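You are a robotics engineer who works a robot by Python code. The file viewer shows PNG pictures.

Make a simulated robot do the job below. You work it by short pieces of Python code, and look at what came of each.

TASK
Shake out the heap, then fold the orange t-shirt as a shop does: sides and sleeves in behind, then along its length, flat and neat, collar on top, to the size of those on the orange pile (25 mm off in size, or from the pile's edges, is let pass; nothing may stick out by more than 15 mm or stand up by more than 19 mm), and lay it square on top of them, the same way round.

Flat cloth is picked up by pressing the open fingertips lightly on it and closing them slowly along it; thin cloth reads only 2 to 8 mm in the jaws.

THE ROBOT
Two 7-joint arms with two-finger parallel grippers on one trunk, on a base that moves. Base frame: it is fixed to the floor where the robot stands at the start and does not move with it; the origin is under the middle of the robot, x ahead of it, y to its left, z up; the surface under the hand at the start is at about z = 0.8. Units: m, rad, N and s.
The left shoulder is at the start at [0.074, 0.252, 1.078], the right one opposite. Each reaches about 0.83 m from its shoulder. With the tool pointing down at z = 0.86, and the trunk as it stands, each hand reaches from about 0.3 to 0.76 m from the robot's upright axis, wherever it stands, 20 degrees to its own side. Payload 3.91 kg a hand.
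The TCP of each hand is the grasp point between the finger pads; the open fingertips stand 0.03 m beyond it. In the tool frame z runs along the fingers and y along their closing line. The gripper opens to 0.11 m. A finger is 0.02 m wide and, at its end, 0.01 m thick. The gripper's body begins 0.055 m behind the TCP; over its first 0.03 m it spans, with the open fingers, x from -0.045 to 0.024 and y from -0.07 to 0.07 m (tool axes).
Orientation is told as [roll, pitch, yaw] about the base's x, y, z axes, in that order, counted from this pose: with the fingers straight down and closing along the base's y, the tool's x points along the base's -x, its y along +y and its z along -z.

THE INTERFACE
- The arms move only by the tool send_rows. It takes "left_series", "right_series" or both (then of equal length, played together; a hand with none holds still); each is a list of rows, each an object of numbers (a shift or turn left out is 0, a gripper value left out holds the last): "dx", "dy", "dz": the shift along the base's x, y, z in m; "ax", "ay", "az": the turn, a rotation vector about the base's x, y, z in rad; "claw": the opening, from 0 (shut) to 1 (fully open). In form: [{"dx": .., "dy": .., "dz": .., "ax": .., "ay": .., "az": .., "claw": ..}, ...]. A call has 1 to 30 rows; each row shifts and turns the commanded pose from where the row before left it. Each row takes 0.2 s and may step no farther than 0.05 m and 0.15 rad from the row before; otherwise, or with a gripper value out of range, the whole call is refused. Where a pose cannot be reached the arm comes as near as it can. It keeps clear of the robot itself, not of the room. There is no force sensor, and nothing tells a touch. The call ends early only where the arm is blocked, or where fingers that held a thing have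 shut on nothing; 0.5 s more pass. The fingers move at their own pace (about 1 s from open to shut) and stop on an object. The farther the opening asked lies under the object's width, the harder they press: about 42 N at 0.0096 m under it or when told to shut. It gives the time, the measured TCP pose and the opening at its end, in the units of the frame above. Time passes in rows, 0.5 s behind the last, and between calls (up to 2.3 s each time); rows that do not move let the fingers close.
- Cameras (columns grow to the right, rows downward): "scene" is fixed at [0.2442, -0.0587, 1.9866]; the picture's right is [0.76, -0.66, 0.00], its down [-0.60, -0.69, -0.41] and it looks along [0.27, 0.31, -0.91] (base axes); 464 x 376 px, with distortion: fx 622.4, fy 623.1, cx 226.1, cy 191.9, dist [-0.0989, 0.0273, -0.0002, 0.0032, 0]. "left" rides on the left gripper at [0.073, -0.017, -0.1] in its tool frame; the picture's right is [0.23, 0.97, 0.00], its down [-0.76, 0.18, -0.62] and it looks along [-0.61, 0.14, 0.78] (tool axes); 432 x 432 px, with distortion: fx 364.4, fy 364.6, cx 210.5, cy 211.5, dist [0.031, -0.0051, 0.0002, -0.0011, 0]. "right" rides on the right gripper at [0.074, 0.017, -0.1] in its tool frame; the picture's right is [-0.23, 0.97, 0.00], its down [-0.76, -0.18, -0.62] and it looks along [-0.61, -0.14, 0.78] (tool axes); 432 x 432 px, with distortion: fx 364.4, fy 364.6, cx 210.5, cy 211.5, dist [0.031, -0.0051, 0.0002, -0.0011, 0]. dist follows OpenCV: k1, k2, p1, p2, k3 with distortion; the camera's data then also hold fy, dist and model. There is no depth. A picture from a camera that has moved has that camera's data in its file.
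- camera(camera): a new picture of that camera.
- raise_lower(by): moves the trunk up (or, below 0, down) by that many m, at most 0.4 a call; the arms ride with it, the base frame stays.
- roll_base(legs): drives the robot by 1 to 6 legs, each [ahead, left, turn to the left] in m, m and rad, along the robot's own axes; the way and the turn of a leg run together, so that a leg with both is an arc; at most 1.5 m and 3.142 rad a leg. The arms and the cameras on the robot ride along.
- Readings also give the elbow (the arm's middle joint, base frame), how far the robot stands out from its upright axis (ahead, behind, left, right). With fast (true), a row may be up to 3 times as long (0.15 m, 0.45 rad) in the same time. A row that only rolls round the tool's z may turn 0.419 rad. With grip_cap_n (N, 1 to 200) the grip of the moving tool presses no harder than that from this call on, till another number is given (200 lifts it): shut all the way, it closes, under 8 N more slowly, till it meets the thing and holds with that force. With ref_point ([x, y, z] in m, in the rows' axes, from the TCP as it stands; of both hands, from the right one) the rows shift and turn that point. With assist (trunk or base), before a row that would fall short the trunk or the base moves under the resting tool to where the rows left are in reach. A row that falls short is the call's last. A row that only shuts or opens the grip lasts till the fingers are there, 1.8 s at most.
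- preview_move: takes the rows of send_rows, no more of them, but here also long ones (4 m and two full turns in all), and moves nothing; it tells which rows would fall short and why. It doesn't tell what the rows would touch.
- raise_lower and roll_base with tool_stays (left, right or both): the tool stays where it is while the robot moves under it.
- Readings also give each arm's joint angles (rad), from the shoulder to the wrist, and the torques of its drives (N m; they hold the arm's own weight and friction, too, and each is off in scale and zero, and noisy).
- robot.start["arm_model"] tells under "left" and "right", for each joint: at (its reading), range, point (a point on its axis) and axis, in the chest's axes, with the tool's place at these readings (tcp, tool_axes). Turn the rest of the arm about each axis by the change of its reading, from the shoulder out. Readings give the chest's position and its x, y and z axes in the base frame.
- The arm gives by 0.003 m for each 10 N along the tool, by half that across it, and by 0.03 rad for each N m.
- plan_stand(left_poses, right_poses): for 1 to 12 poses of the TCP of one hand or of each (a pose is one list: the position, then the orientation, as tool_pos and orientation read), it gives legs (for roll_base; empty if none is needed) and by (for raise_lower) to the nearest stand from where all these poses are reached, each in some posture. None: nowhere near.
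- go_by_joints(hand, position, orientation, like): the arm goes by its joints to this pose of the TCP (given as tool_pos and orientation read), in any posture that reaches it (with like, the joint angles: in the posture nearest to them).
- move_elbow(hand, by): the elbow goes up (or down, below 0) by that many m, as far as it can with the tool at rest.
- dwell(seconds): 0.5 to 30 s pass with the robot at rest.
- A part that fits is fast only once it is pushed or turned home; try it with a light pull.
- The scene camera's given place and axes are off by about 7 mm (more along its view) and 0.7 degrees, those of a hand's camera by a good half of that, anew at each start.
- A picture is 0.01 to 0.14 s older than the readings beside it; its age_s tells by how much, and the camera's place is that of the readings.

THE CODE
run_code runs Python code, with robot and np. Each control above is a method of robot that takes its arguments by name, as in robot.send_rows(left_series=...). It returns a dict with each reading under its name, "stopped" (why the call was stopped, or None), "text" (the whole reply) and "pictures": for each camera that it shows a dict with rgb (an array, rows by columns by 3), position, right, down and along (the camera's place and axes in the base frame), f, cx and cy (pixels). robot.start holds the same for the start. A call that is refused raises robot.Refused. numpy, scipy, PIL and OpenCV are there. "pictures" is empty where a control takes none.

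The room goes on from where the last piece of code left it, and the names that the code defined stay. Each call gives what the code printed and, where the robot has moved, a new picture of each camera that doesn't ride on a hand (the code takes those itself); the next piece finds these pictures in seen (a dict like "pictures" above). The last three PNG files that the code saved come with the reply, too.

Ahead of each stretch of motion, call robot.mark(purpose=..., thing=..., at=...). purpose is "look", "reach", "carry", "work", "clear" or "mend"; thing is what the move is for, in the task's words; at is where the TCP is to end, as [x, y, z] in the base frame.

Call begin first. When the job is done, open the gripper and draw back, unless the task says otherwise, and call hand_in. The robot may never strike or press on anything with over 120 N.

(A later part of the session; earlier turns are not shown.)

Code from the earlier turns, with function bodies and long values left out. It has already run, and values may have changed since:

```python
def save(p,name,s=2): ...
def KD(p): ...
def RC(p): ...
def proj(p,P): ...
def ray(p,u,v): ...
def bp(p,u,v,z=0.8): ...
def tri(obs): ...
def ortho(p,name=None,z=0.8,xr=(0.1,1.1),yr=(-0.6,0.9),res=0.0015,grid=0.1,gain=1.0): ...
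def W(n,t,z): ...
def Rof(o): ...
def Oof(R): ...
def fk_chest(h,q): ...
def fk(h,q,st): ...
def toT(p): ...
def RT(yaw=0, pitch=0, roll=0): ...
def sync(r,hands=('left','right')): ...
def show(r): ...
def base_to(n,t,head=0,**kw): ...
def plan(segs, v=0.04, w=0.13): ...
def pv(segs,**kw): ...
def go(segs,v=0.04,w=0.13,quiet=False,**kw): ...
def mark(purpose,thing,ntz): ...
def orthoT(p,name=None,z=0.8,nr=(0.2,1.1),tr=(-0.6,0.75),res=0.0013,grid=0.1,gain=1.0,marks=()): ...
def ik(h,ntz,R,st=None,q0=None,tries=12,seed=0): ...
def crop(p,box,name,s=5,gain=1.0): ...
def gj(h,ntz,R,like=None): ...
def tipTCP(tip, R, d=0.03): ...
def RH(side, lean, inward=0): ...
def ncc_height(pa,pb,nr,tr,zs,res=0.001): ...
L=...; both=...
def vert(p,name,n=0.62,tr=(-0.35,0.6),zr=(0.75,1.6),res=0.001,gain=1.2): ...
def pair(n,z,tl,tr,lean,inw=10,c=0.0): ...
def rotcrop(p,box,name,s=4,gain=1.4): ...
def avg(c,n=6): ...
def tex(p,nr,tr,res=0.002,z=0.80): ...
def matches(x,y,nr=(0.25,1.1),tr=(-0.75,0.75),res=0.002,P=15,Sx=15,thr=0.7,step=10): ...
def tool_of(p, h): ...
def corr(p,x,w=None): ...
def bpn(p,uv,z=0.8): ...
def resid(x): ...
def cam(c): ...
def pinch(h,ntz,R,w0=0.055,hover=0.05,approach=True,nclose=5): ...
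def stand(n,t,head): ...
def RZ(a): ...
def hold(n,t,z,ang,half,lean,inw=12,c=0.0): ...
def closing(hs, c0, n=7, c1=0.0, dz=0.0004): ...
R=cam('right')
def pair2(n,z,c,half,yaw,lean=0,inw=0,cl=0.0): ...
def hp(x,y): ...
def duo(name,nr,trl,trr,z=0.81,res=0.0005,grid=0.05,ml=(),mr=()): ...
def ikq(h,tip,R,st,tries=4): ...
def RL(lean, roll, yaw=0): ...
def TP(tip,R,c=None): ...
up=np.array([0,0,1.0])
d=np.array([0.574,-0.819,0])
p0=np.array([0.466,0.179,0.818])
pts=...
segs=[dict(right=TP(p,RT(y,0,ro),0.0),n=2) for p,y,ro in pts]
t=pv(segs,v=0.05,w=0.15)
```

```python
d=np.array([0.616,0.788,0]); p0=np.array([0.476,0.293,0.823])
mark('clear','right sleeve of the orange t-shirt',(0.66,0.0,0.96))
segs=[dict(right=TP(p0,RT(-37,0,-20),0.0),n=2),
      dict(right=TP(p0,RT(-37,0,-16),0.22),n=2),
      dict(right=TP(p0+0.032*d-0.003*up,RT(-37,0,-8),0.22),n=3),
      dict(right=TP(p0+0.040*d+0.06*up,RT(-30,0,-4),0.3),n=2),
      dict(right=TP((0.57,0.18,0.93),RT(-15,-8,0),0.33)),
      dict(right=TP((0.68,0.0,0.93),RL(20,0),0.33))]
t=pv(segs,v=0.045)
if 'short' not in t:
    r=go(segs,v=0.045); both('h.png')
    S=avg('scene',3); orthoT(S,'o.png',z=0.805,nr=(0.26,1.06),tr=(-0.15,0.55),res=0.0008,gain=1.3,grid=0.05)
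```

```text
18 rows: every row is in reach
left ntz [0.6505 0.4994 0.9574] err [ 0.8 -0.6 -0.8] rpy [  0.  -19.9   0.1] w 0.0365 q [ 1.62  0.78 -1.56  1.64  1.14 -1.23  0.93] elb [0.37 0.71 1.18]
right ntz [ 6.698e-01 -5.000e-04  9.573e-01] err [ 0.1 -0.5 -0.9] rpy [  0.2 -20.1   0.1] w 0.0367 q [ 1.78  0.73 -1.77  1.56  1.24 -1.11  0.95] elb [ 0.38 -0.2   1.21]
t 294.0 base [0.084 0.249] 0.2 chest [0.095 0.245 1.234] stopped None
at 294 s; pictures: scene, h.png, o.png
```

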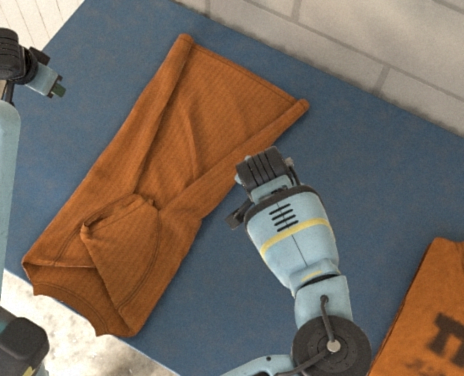

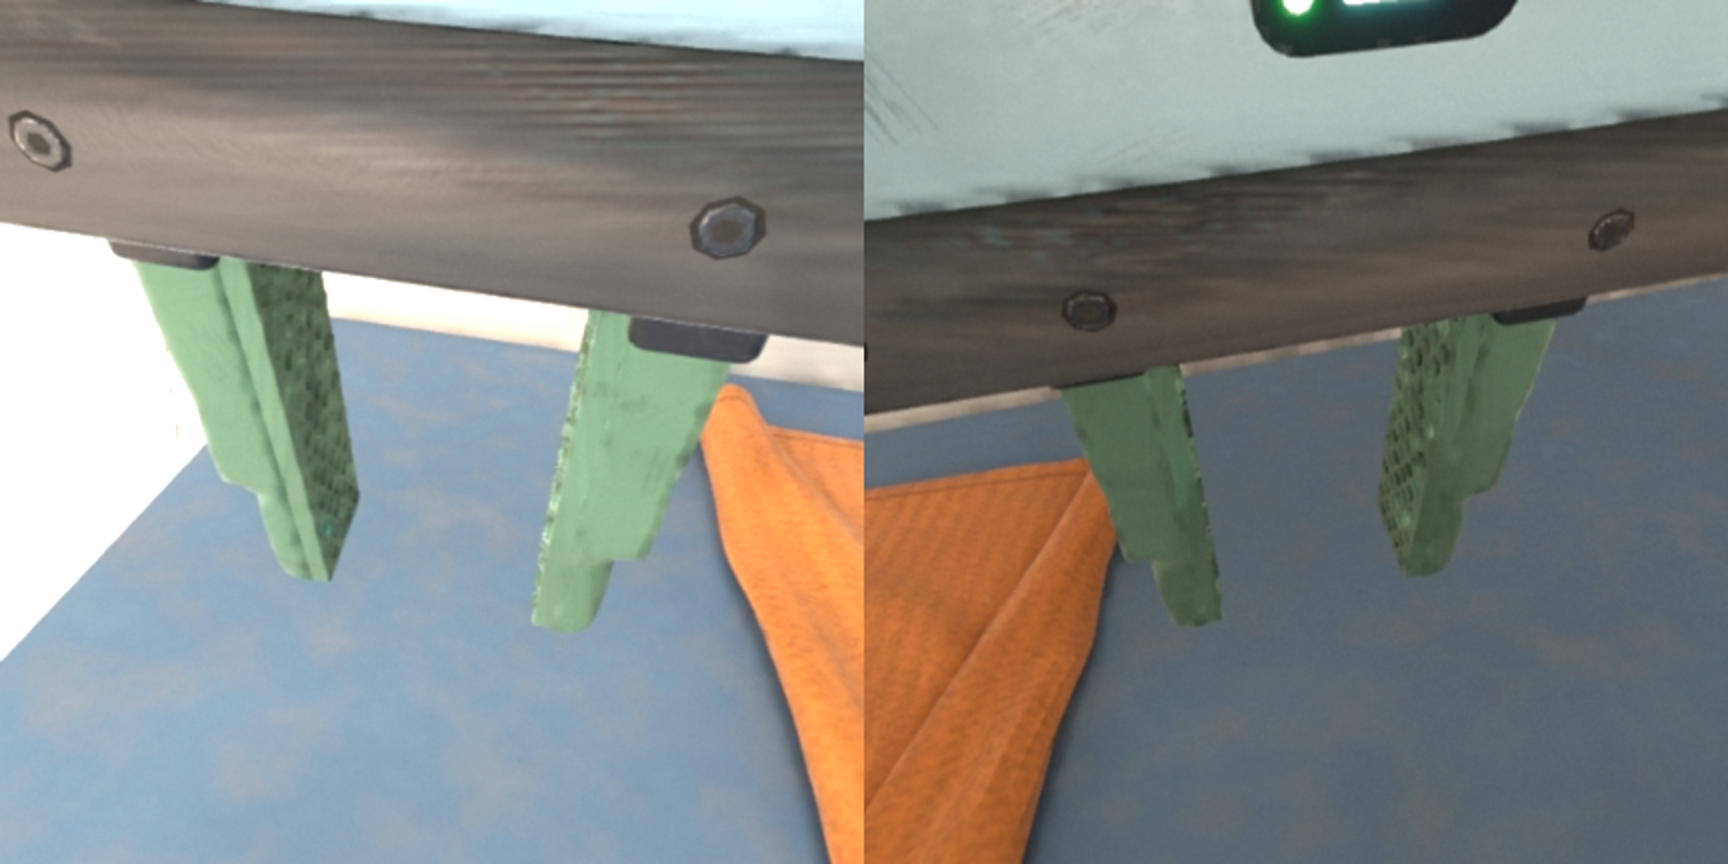

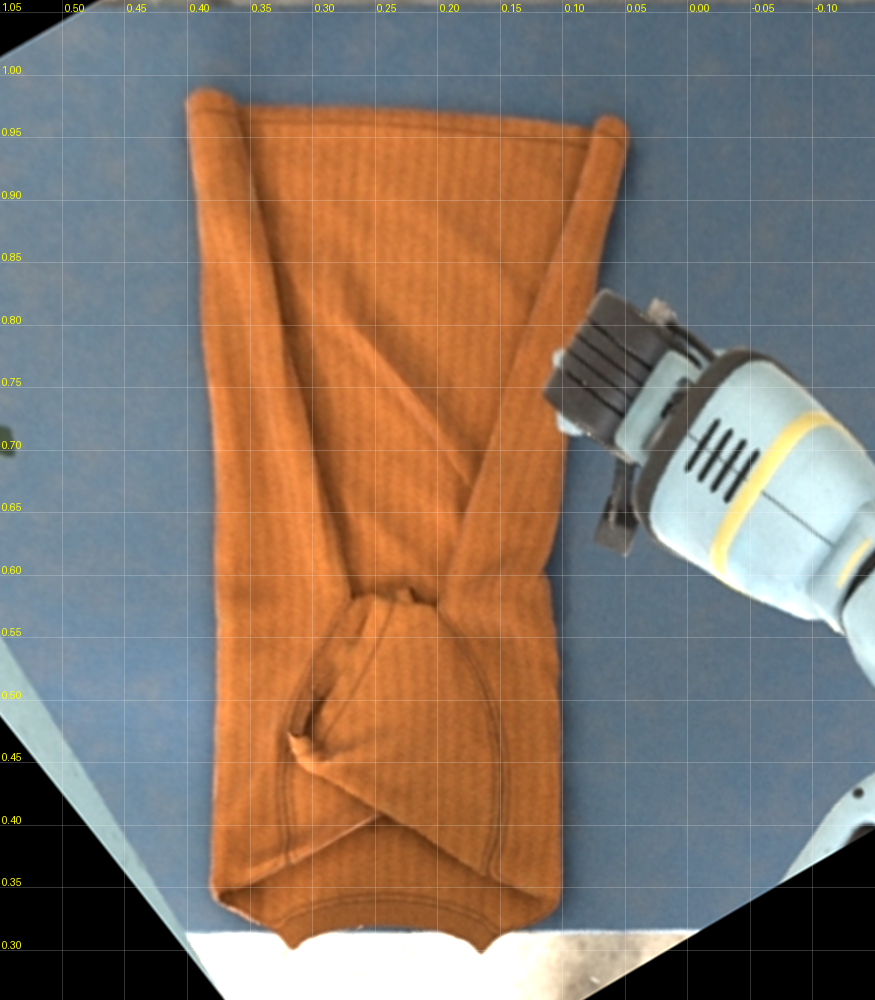

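```python
Rl=RL(30,0); Rr=RL(30,0)
mark('reach','hem corners of the orange t-shirt',(0.89,0.38,0.90))
segs=[dict(left=TP((0.715,0.388,0.885),Rl,0.5),right=TP((0.70,0.075,0.885),Rr,0.45),n=3)]
t=pv(segs)
if 'short' not in t:
    r=go(segs,quiet=True); both('h0.png'); L0,R0=L,R
    r=base_to(0.275,0.238,0); both('h.png')
    duo('d.png',(0.84,1.04),(0.28,0.48),(-0.02,0.18),z=0.815,res=0.0003,grid=0.02)
```

```text
4 rows: every row is in reach
left ntz [0.8919 0.3764 0.9108] err [0. 0. 0.] rpy [ -0.1 -30.   -0. ] w 0.0546 q [ 1.55  0.46 -1.6   1.41  0.86 -1.11  1.13] elb [0.6  0.61 1.14]
right ntz [0.8757 0.0638 0.911 ] err [0. 0. 0.] rpy [  0.2 -29.9  -0. ] w 0.0497 q [ 1.68  0.55 -1.81  1.52  0.94 -1.01  1.23] elb [ 0.6  -0.17  1.18]
t 297.3 base [0.276 0.237] 0.2 chest [0.287 0.235 1.234] stopped None
at 297 s; pictures: scene, h0.png, h.png, d.png
```

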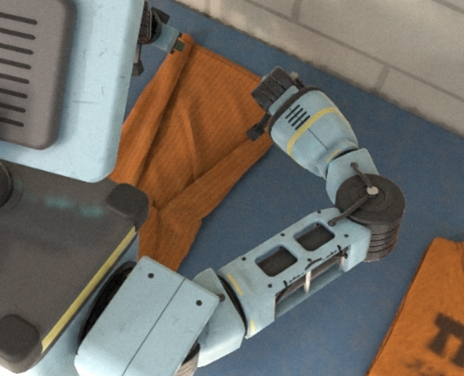

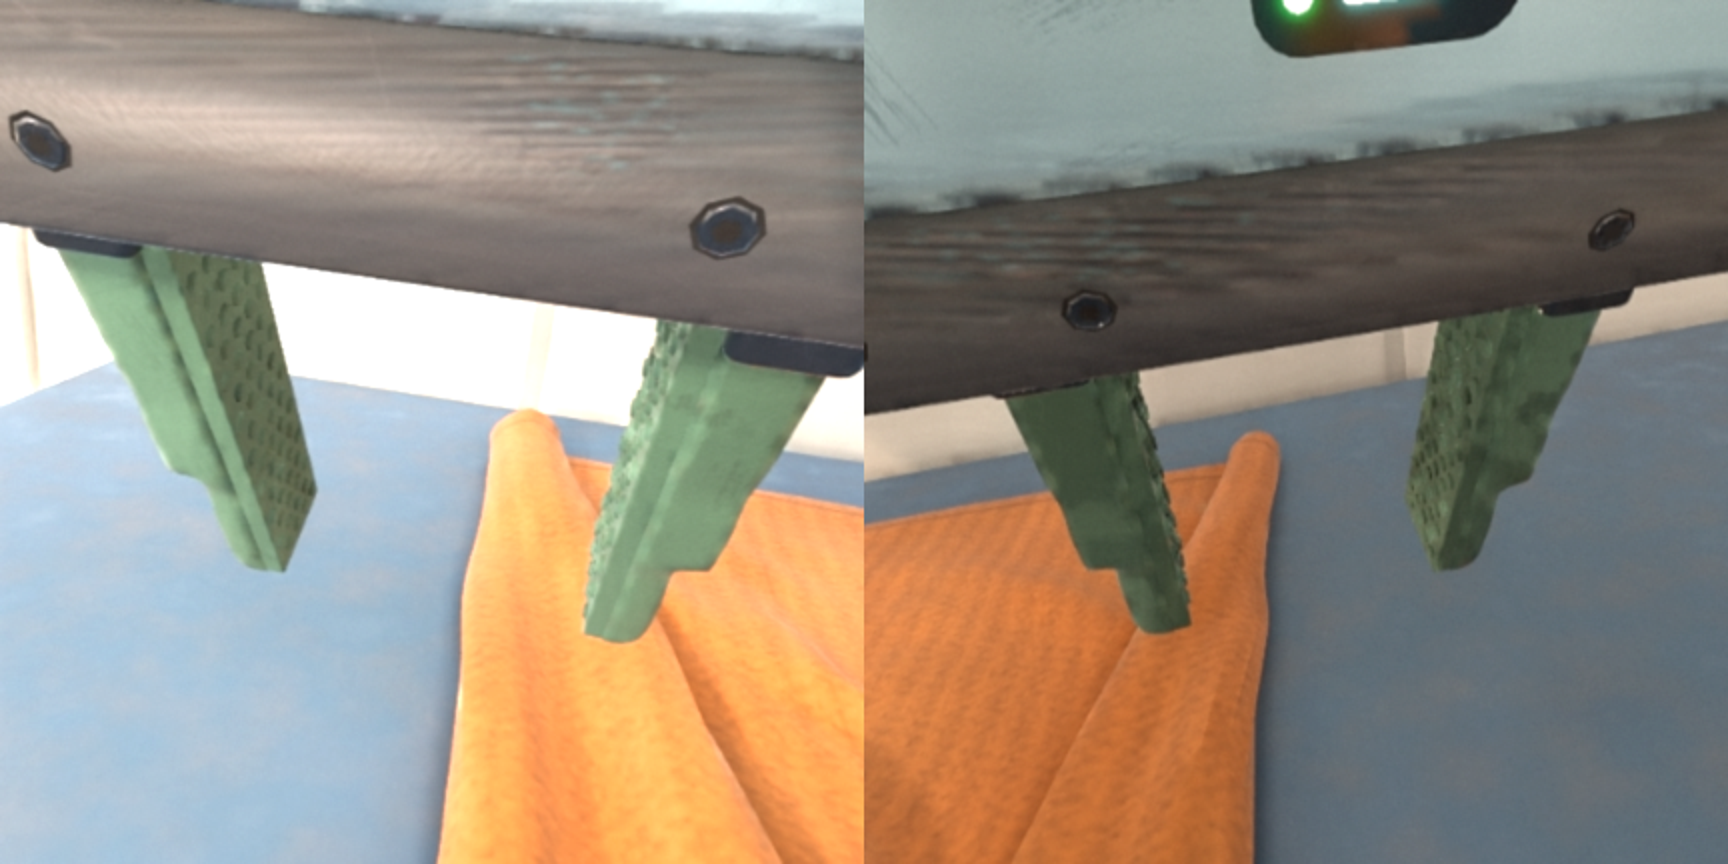

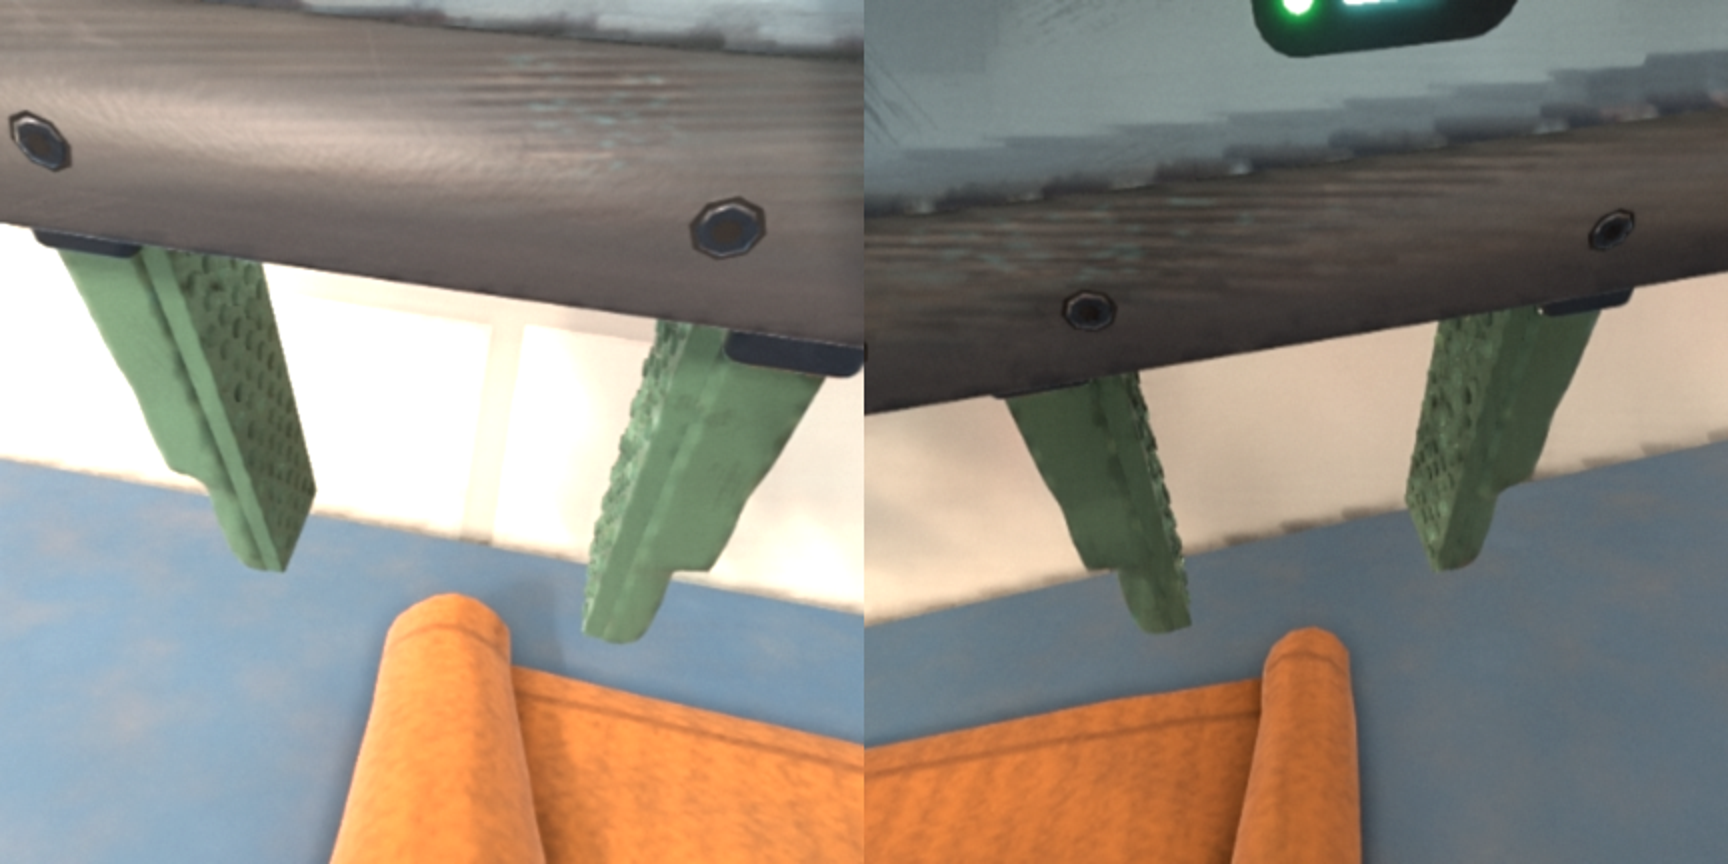

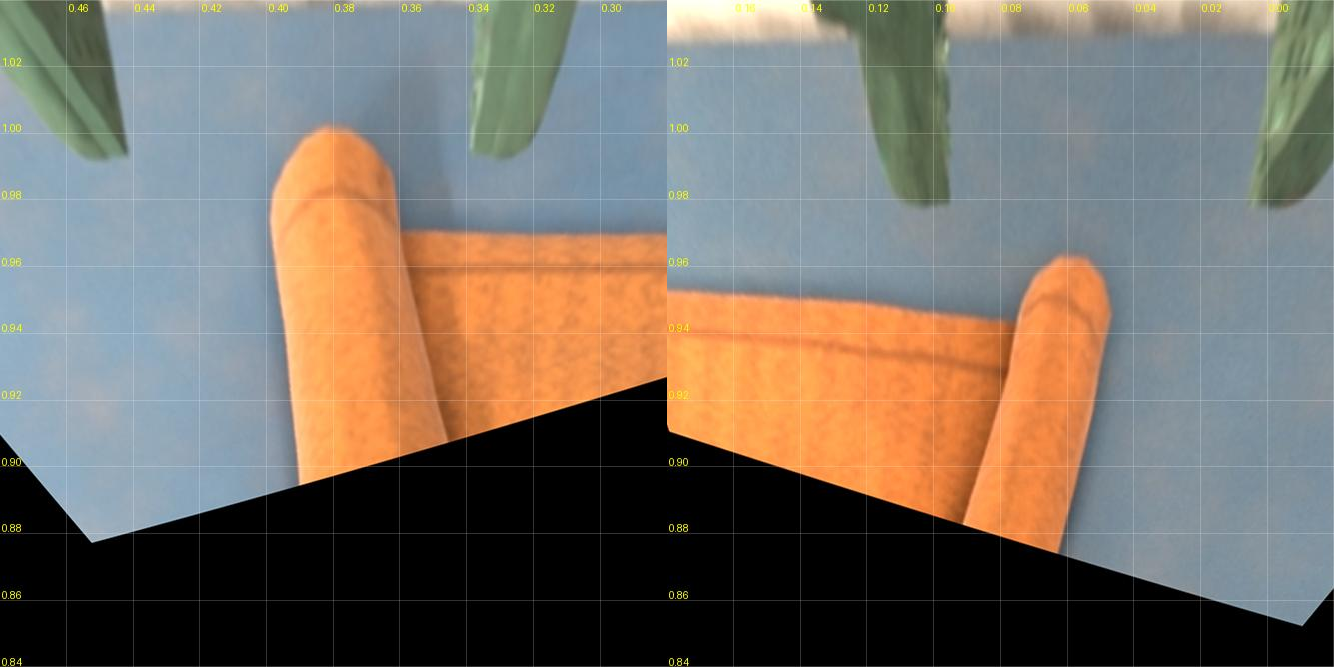

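```python
def P(p,x,y):
    u,v=hp(x,y)[-2:]; return (p,u,v)
print(hp(455,594),hp(1312,628))
print('left top',tri([P(L0,527,409),P(L,455,594)]))
print('left stitch top',tri([P(L0,525,419),P(L,452,625)]))
print('right top',tri([P(R0,1258,431),P(R,1312,628)]))
print('right stitch',tri([P(R0,1257,440),P(R,1310,651)]))
orthoT(S,'o.png',z=0.805,nr=(0.72,1.02),tr=(0.0,0.45),res=0.0004,gain=1.3,grid=0.05)
```

```text
(203.75, 134.25) (207.25, 117.25)
left top (array([0.79414957, 0.69717822, 0.82659579]), [array([-2.4, -0.9]), array([4.1, 1.6])])
left stitch top (array([0.78033776, 0.69095183, 0.82582578]), [array([-3.2, -1.1]), array([5.6, 2. ])])
right top (array([0.87626428, 0.3799229 , 0.82113098]), [array([-0.8,  0.2]), array([ 1.4, -0.4])])
right stitch (array([0.86759616, 0.37929546, 0.81903818]), [array([-0.6,  0.1]), array([ 1. , -0.3])])
at 297 s; pictures: o.png
```

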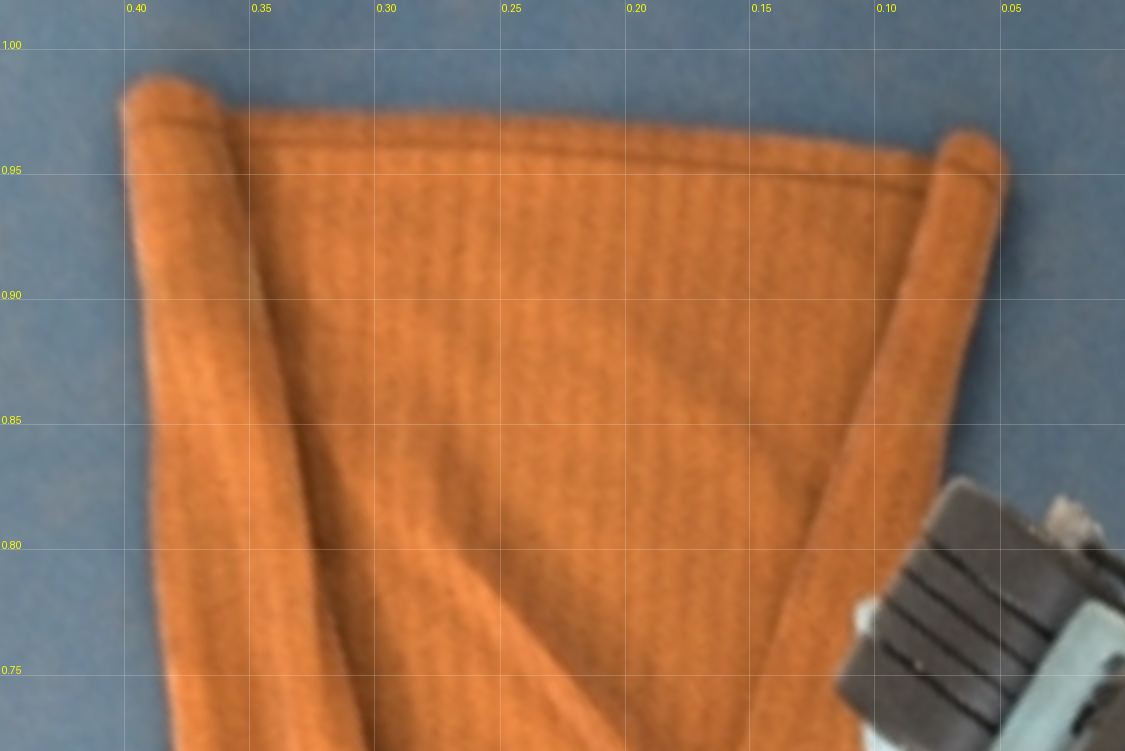

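```python
Rl=RL(30,0); Rr=RL(30,0)
gl=np.array([0.958,0.359,0.8115]); gr=np.array([0.932,0.064,0.8085])
segs=[dict(left=TP(gl+0.035*up,Rl,0.33),right=TP(gr+0.035*up,Rr,0.38),n=3),
      dict(left=TP(gl,Rl,0.33),right=TP(gr,Rr,0.38),n=3)]
chk=[dict(left=TP((0.962,0.326,0.83),RL(30,-30),0.0),right=TP((0.967,0.159,0.83),RL(30,30),0.0))]
t=pv(segs+chk)
if 'short' not in t:
    r=go(segs); both('h.png')
```

```text
11 rows: every row is in reach
left ntz [0.943  0.3594 0.8377] err [-0.   0.4  0.2] rpy [  0.  -30.1   0.1] w 0.0365 q [ 1.44  0.22 -1.58  0.91  0.88 -0.9   0.94] elb [0.61 0.53 1.1 ]
right ntz [0.9173 0.0639 0.8346] err [ 0.3 -0.1  0.1] rpy [  0.2 -29.9   0.1] w 0.0418 q [ 1.55  0.4  -1.83  1.15  0.96 -0.82  1.11] elb [ 0.61 -0.12  1.13]
t 299.0 base [0.276 0.237] 0.2 chest [0.287 0.235 1.234] stopped None
at 299 s; pictures: scene, h.png
```

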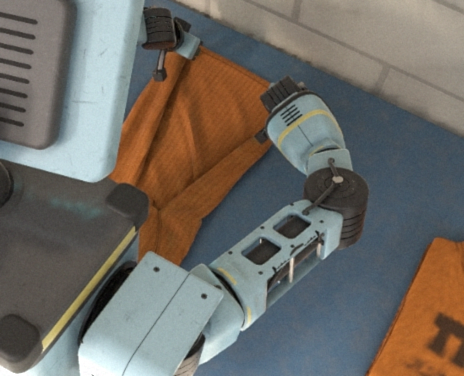

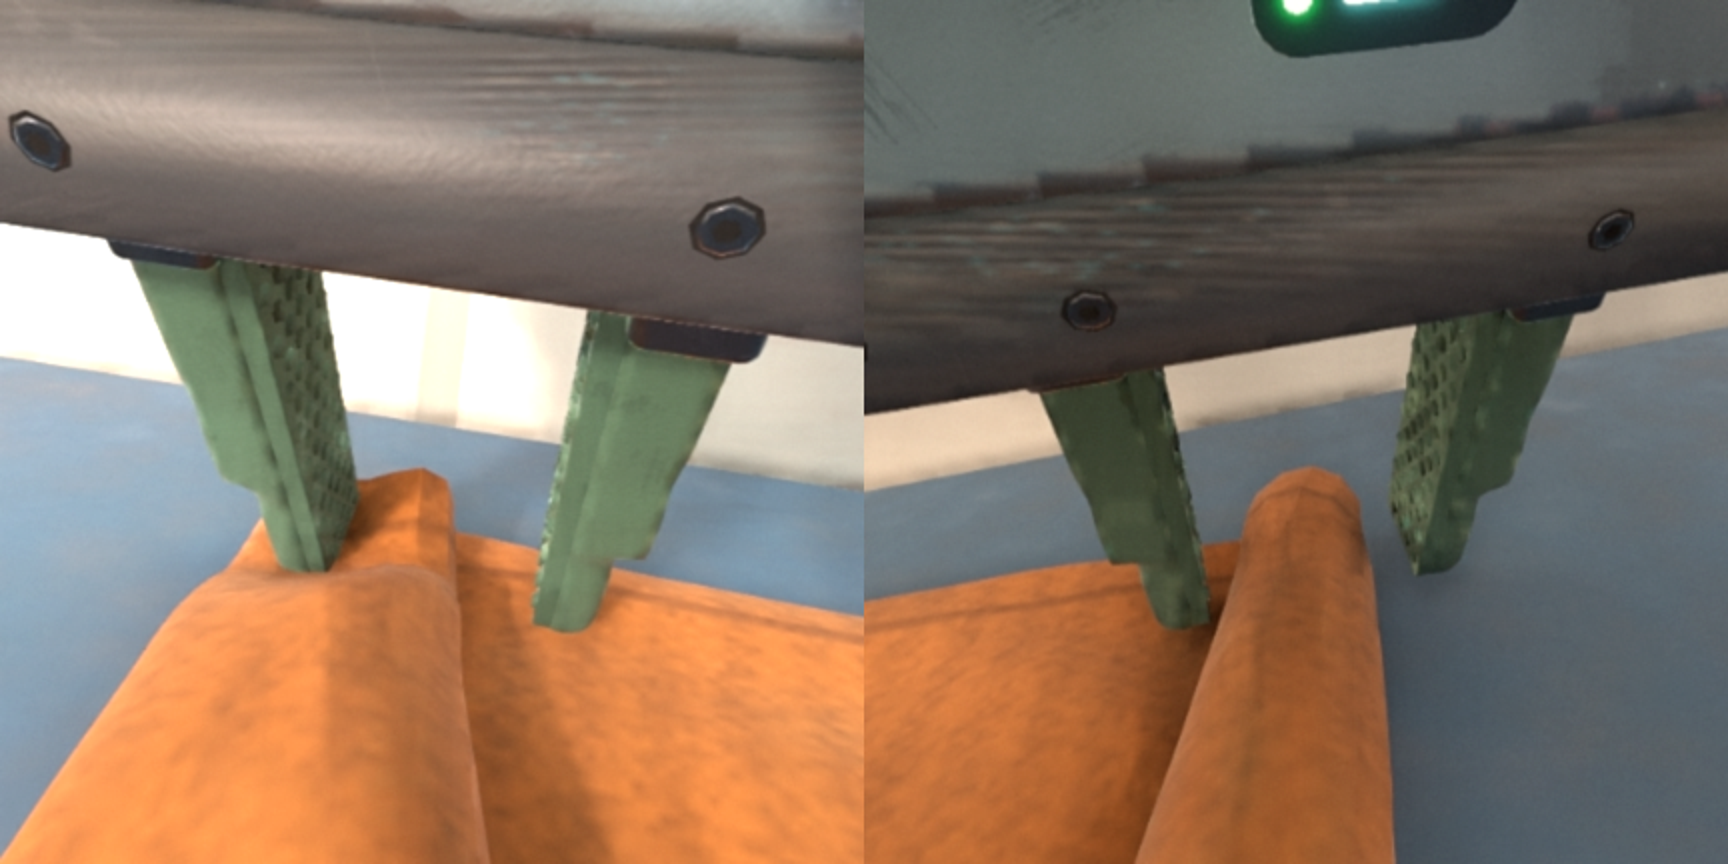

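```python
tt=np.array([0,1.0,0])
segs=[dict(left=TP(gl+0.013*tt-0.001*up,Rl,(0.33,0.0)),right=TP(gr,Rr,(0.38,0.0)),n=4),
      dict(left=(None,None,0.0),right=(None,None,0.0),n=2),
      dict(left=TP((0.959,0.362,0.842),RL(30,-8),0.0),right=TP((0.944,0.082,0.835),RL(30,8),0.0),n=2)]
r=go(segs); both('h.png')
S=avg('scene',3); orthoT(S,'o.png',z=0.805,nr=(0.46,1.06),tr=(-0.1,0.5),res=0.0007,gain=1.3,grid=0.05)
```

```text
left ntz [0.9441 0.3675 0.8664] err [-0.   1.3 -1.3] rpy [ -8.1 -30.   -0. ] w 0.0024 q [ 1.47  0.33 -1.54  1.03  1.01 -0.84  0.83] elb [0.61 0.57 1.11]
right ntz [0.9282 0.0782 0.86  ] err [-0.9  0.4 -0.7] rpy [  7.9 -30.2   0.1] w 0.0051 q [ 1.56  0.43 -1.77  1.16  1.08 -0.74  0.96] elb [ 0.61 -0.13  1.14]
t 301.7 base [0.276 0.237] 0.2 chest [0.288 0.235 1.234] stopped None
at 302 s; pictures: scene, h.png, o.png
```

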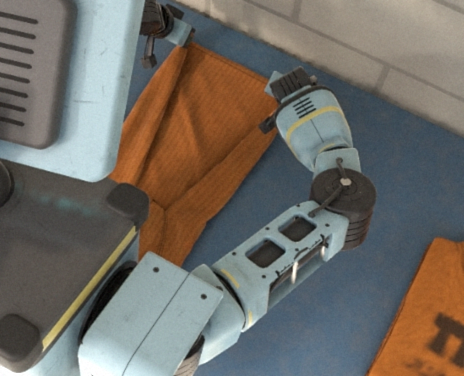

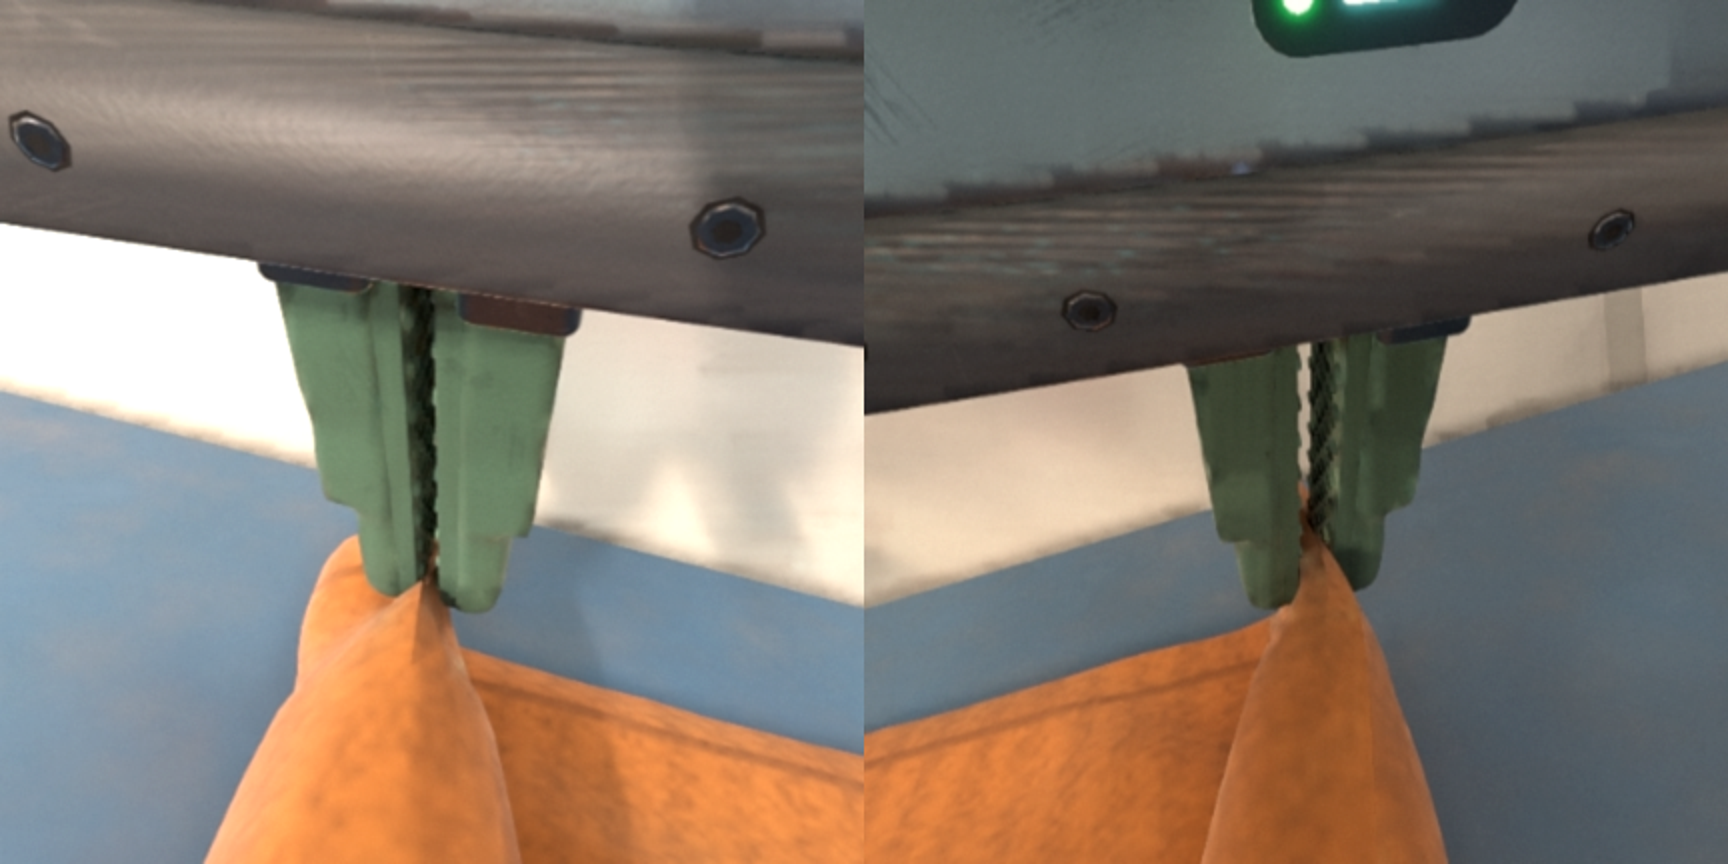

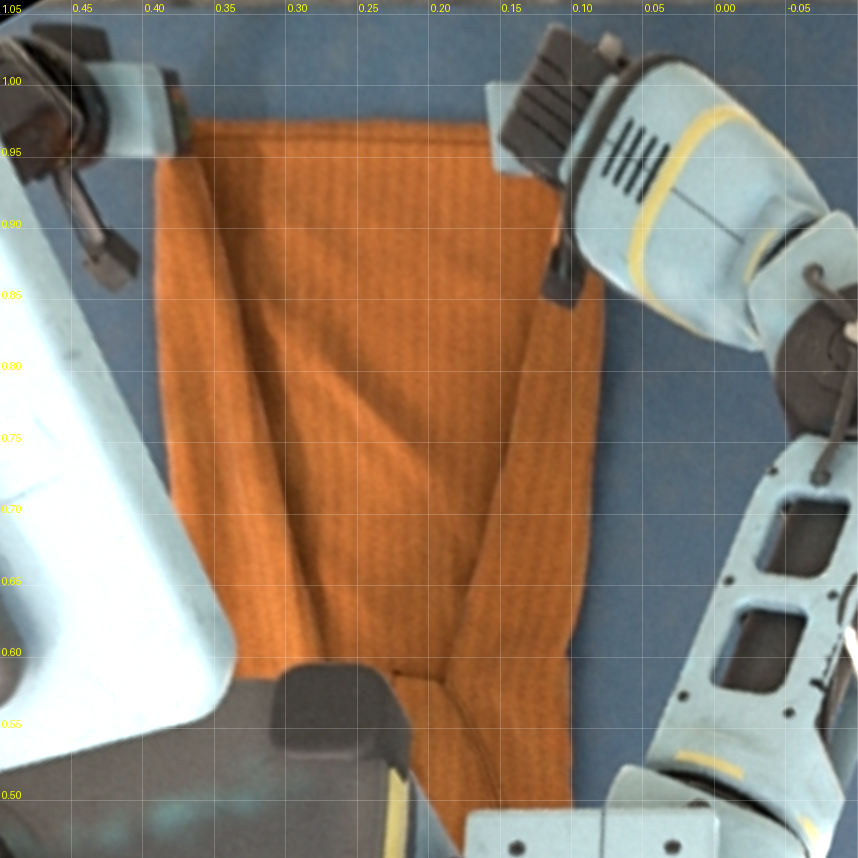

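```python
mark('work','orange t-shirt: fold the sides in at the hem',(0.95,0.33,0.85))
segs=[dict(left=TP((0.959,0.343,0.848),RL(30,-18),0.0),right=TP((0.949,0.122,0.848),RL(30,18),0.0),n=3),
      dict(left=TP((0.960,0.322,0.836),RL(30,-30),0.0),right=TP((0.958,0.160,0.834),RL(30,30),0.0),n=3)]
t=pv(segs)
if 'short' not in t:
    r=go(segs); both('h.png')
    S=avg('scene',3); orthoT(S,'o.png',z=0.805,nr=(0.46,1.06),tr=(-0.1,0.5),res=0.0007,gain=1.3,grid=0.05)
```

```text
6 rows: every row is in reach
left ntz [0.9465 0.3387 0.8578] err [-0.5  1.7 -0.7] rpy [-30.2 -30.    0.1] w 0.0024 q [ 1.34  0.32 -1.32  0.87  1.5  -0.67  0.21] elb [0.6  0.56 1.08]
right ntz [0.9447 0.1443 0.8567] err [-0.3 -0.7  0.2] rpy [ 30.  -30.1  -0.1] w 0.0048 q [ 1.41  0.32 -1.5   0.89  1.6  -0.58  0.26] elb [ 0.61 -0.09  1.1 ]
t 304.3 base [0.276 0.237] 0.2 chest [0.288 0.235 1.234] stopped None
at 304 s; pictures: scene, h.png, o.png
```

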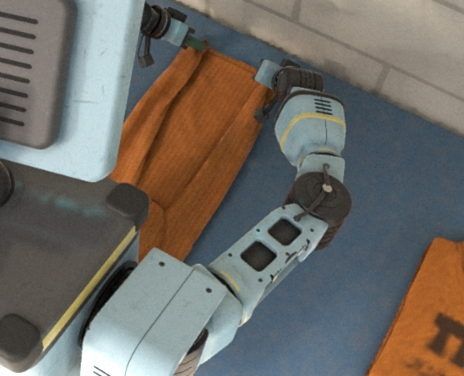

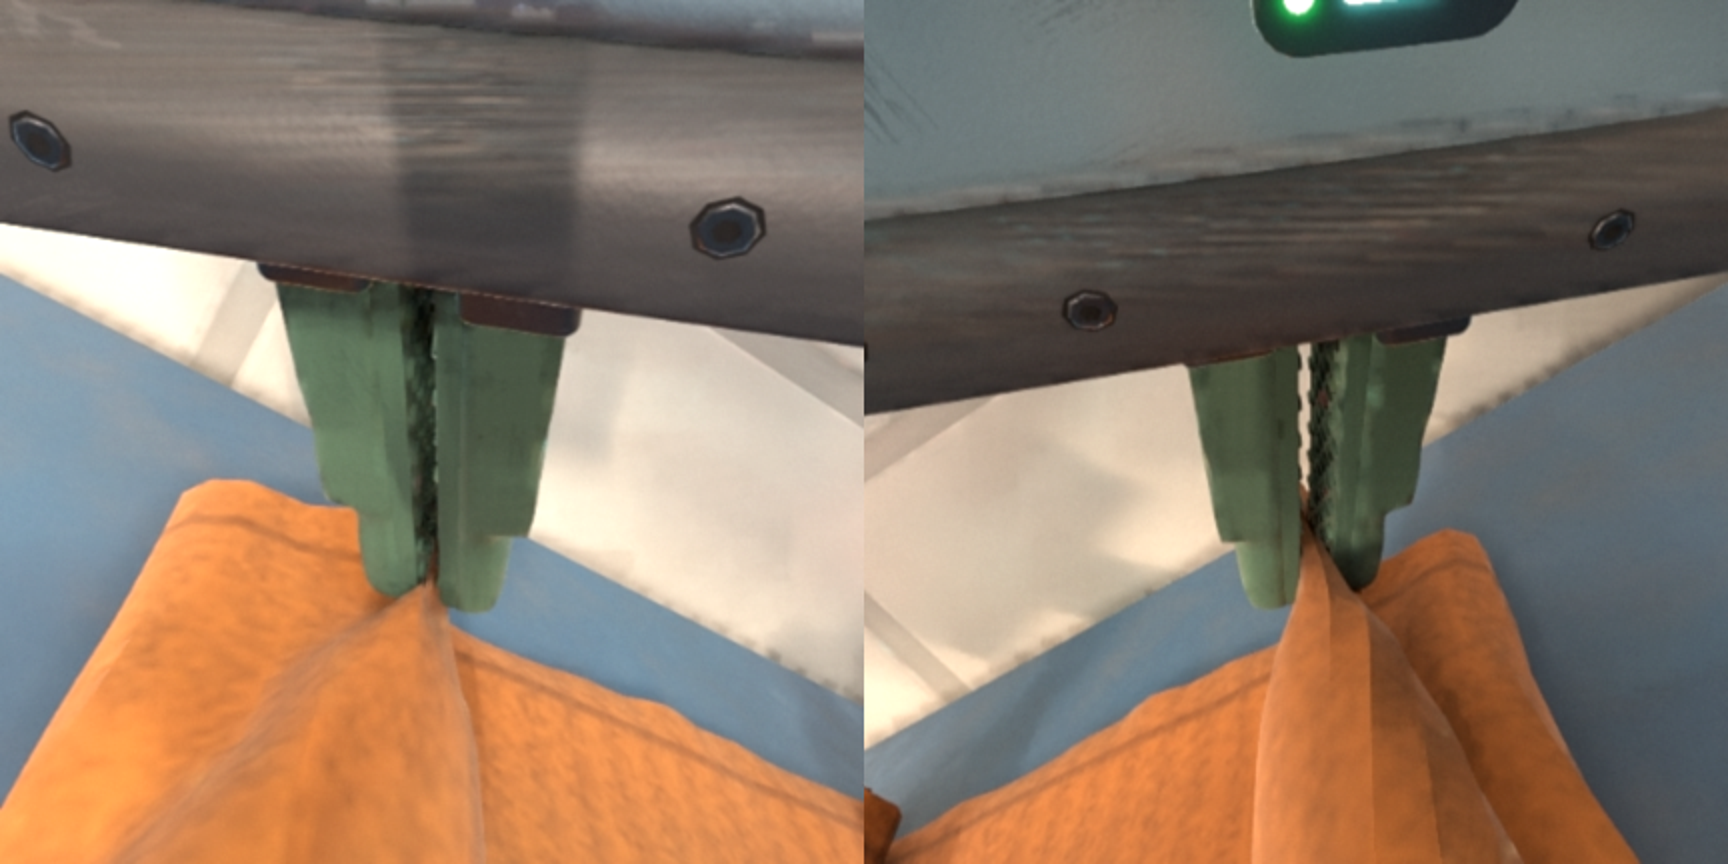

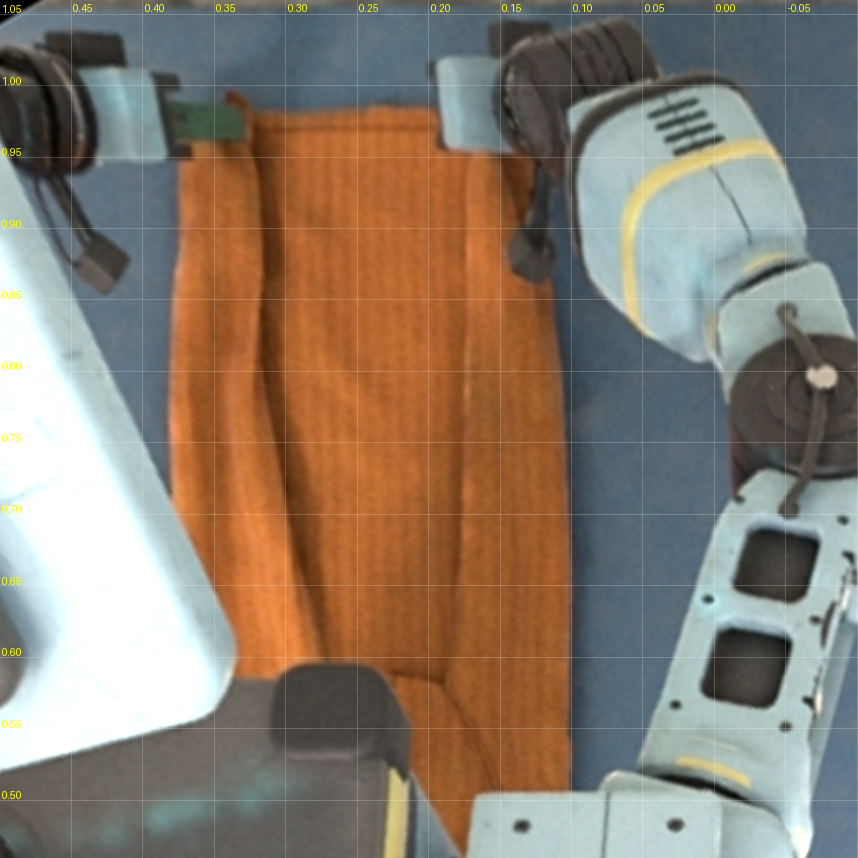

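```python
segs=[dict(left=TP((0.961,0.324,0.842),RL(30,-45),0.0),right=TP((0.960,0.156,0.840),RL(30,45),0.0),n=2),
      dict(left=TP((0.962,0.334,0.829),RL(30,-45),0.0),right=TP((0.962,0.136,0.826),RL(30,45),0.0),n=3),
      dict(left=(None,None,0.25),right=(None,None,0.25),n=2),
      dict(left=TP((0.945,0.365,0.868),RL(30,-35),0.3),right=TP((0.945,0.105,0.866),RL(30,35),0.3),n=3),
      dict(left=TP((0.90,0.365,0.895),RL(30,-10),0.3),right=TP((0.90,0.11,0.895),RL(30,10),0.3),n=3)]
# lowest point of the gripper body at the low pose
Rq=RL(30,-45); tcp=np.array(tipTCP((0.962,0.334,0.829),Rq))
print(min((tcp+toT(Rq@np.array([x,y,-0.055])))[2] for x in(-.045,.024) for y in(-.07,.07)),(tcp+toT(Rq@np.array([.073,-.017,-0.1]))))
t=pv(segs)
if 'short' not in t:
    r=go(segs[:2],quiet=True); both('h0.png')
    mark('clear','hem corners of the orange t-shirt',(0.885,0.37,0.92))
    r=go(segs[2:]); both('h.png')
    S=avg('scene',3); orthoT(S,'o.png',z=0.805,nr=(0.46,1.06),tr=(-0.1,0.5),res=0.0007,gain=1.3,grid=0.05)
```

```text
0.8261855865354369 [0.8468078  0.41390307 0.88251875]
15 rows: every row is in reach
left ntz [0.8849 0.3717 0.9199] err [-0.3  1.5 -0.7] rpy [-10.1 -30.1   0.2] w 0.0332 q [ 1.51  0.54 -1.53  1.48  0.94 -0.99  1.04] elb [0.59 0.63 1.14]
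right ntz [0.8852 0.1048 0.9203] err [-0.  -0.  -0.3] rpy [  9.8 -30.1  -0. ] w 0.0328 q [ 1.64  0.53 -1.73  1.48  1.   -0.9   1.14] elb [ 0.6  -0.16  1.17]
t 309.0 base [0.276 0.237] 0.2 chest [0.287 0.235 1.234] stopped None
at 309 s; pictures: scene, h0.png, h.png, o.png
```

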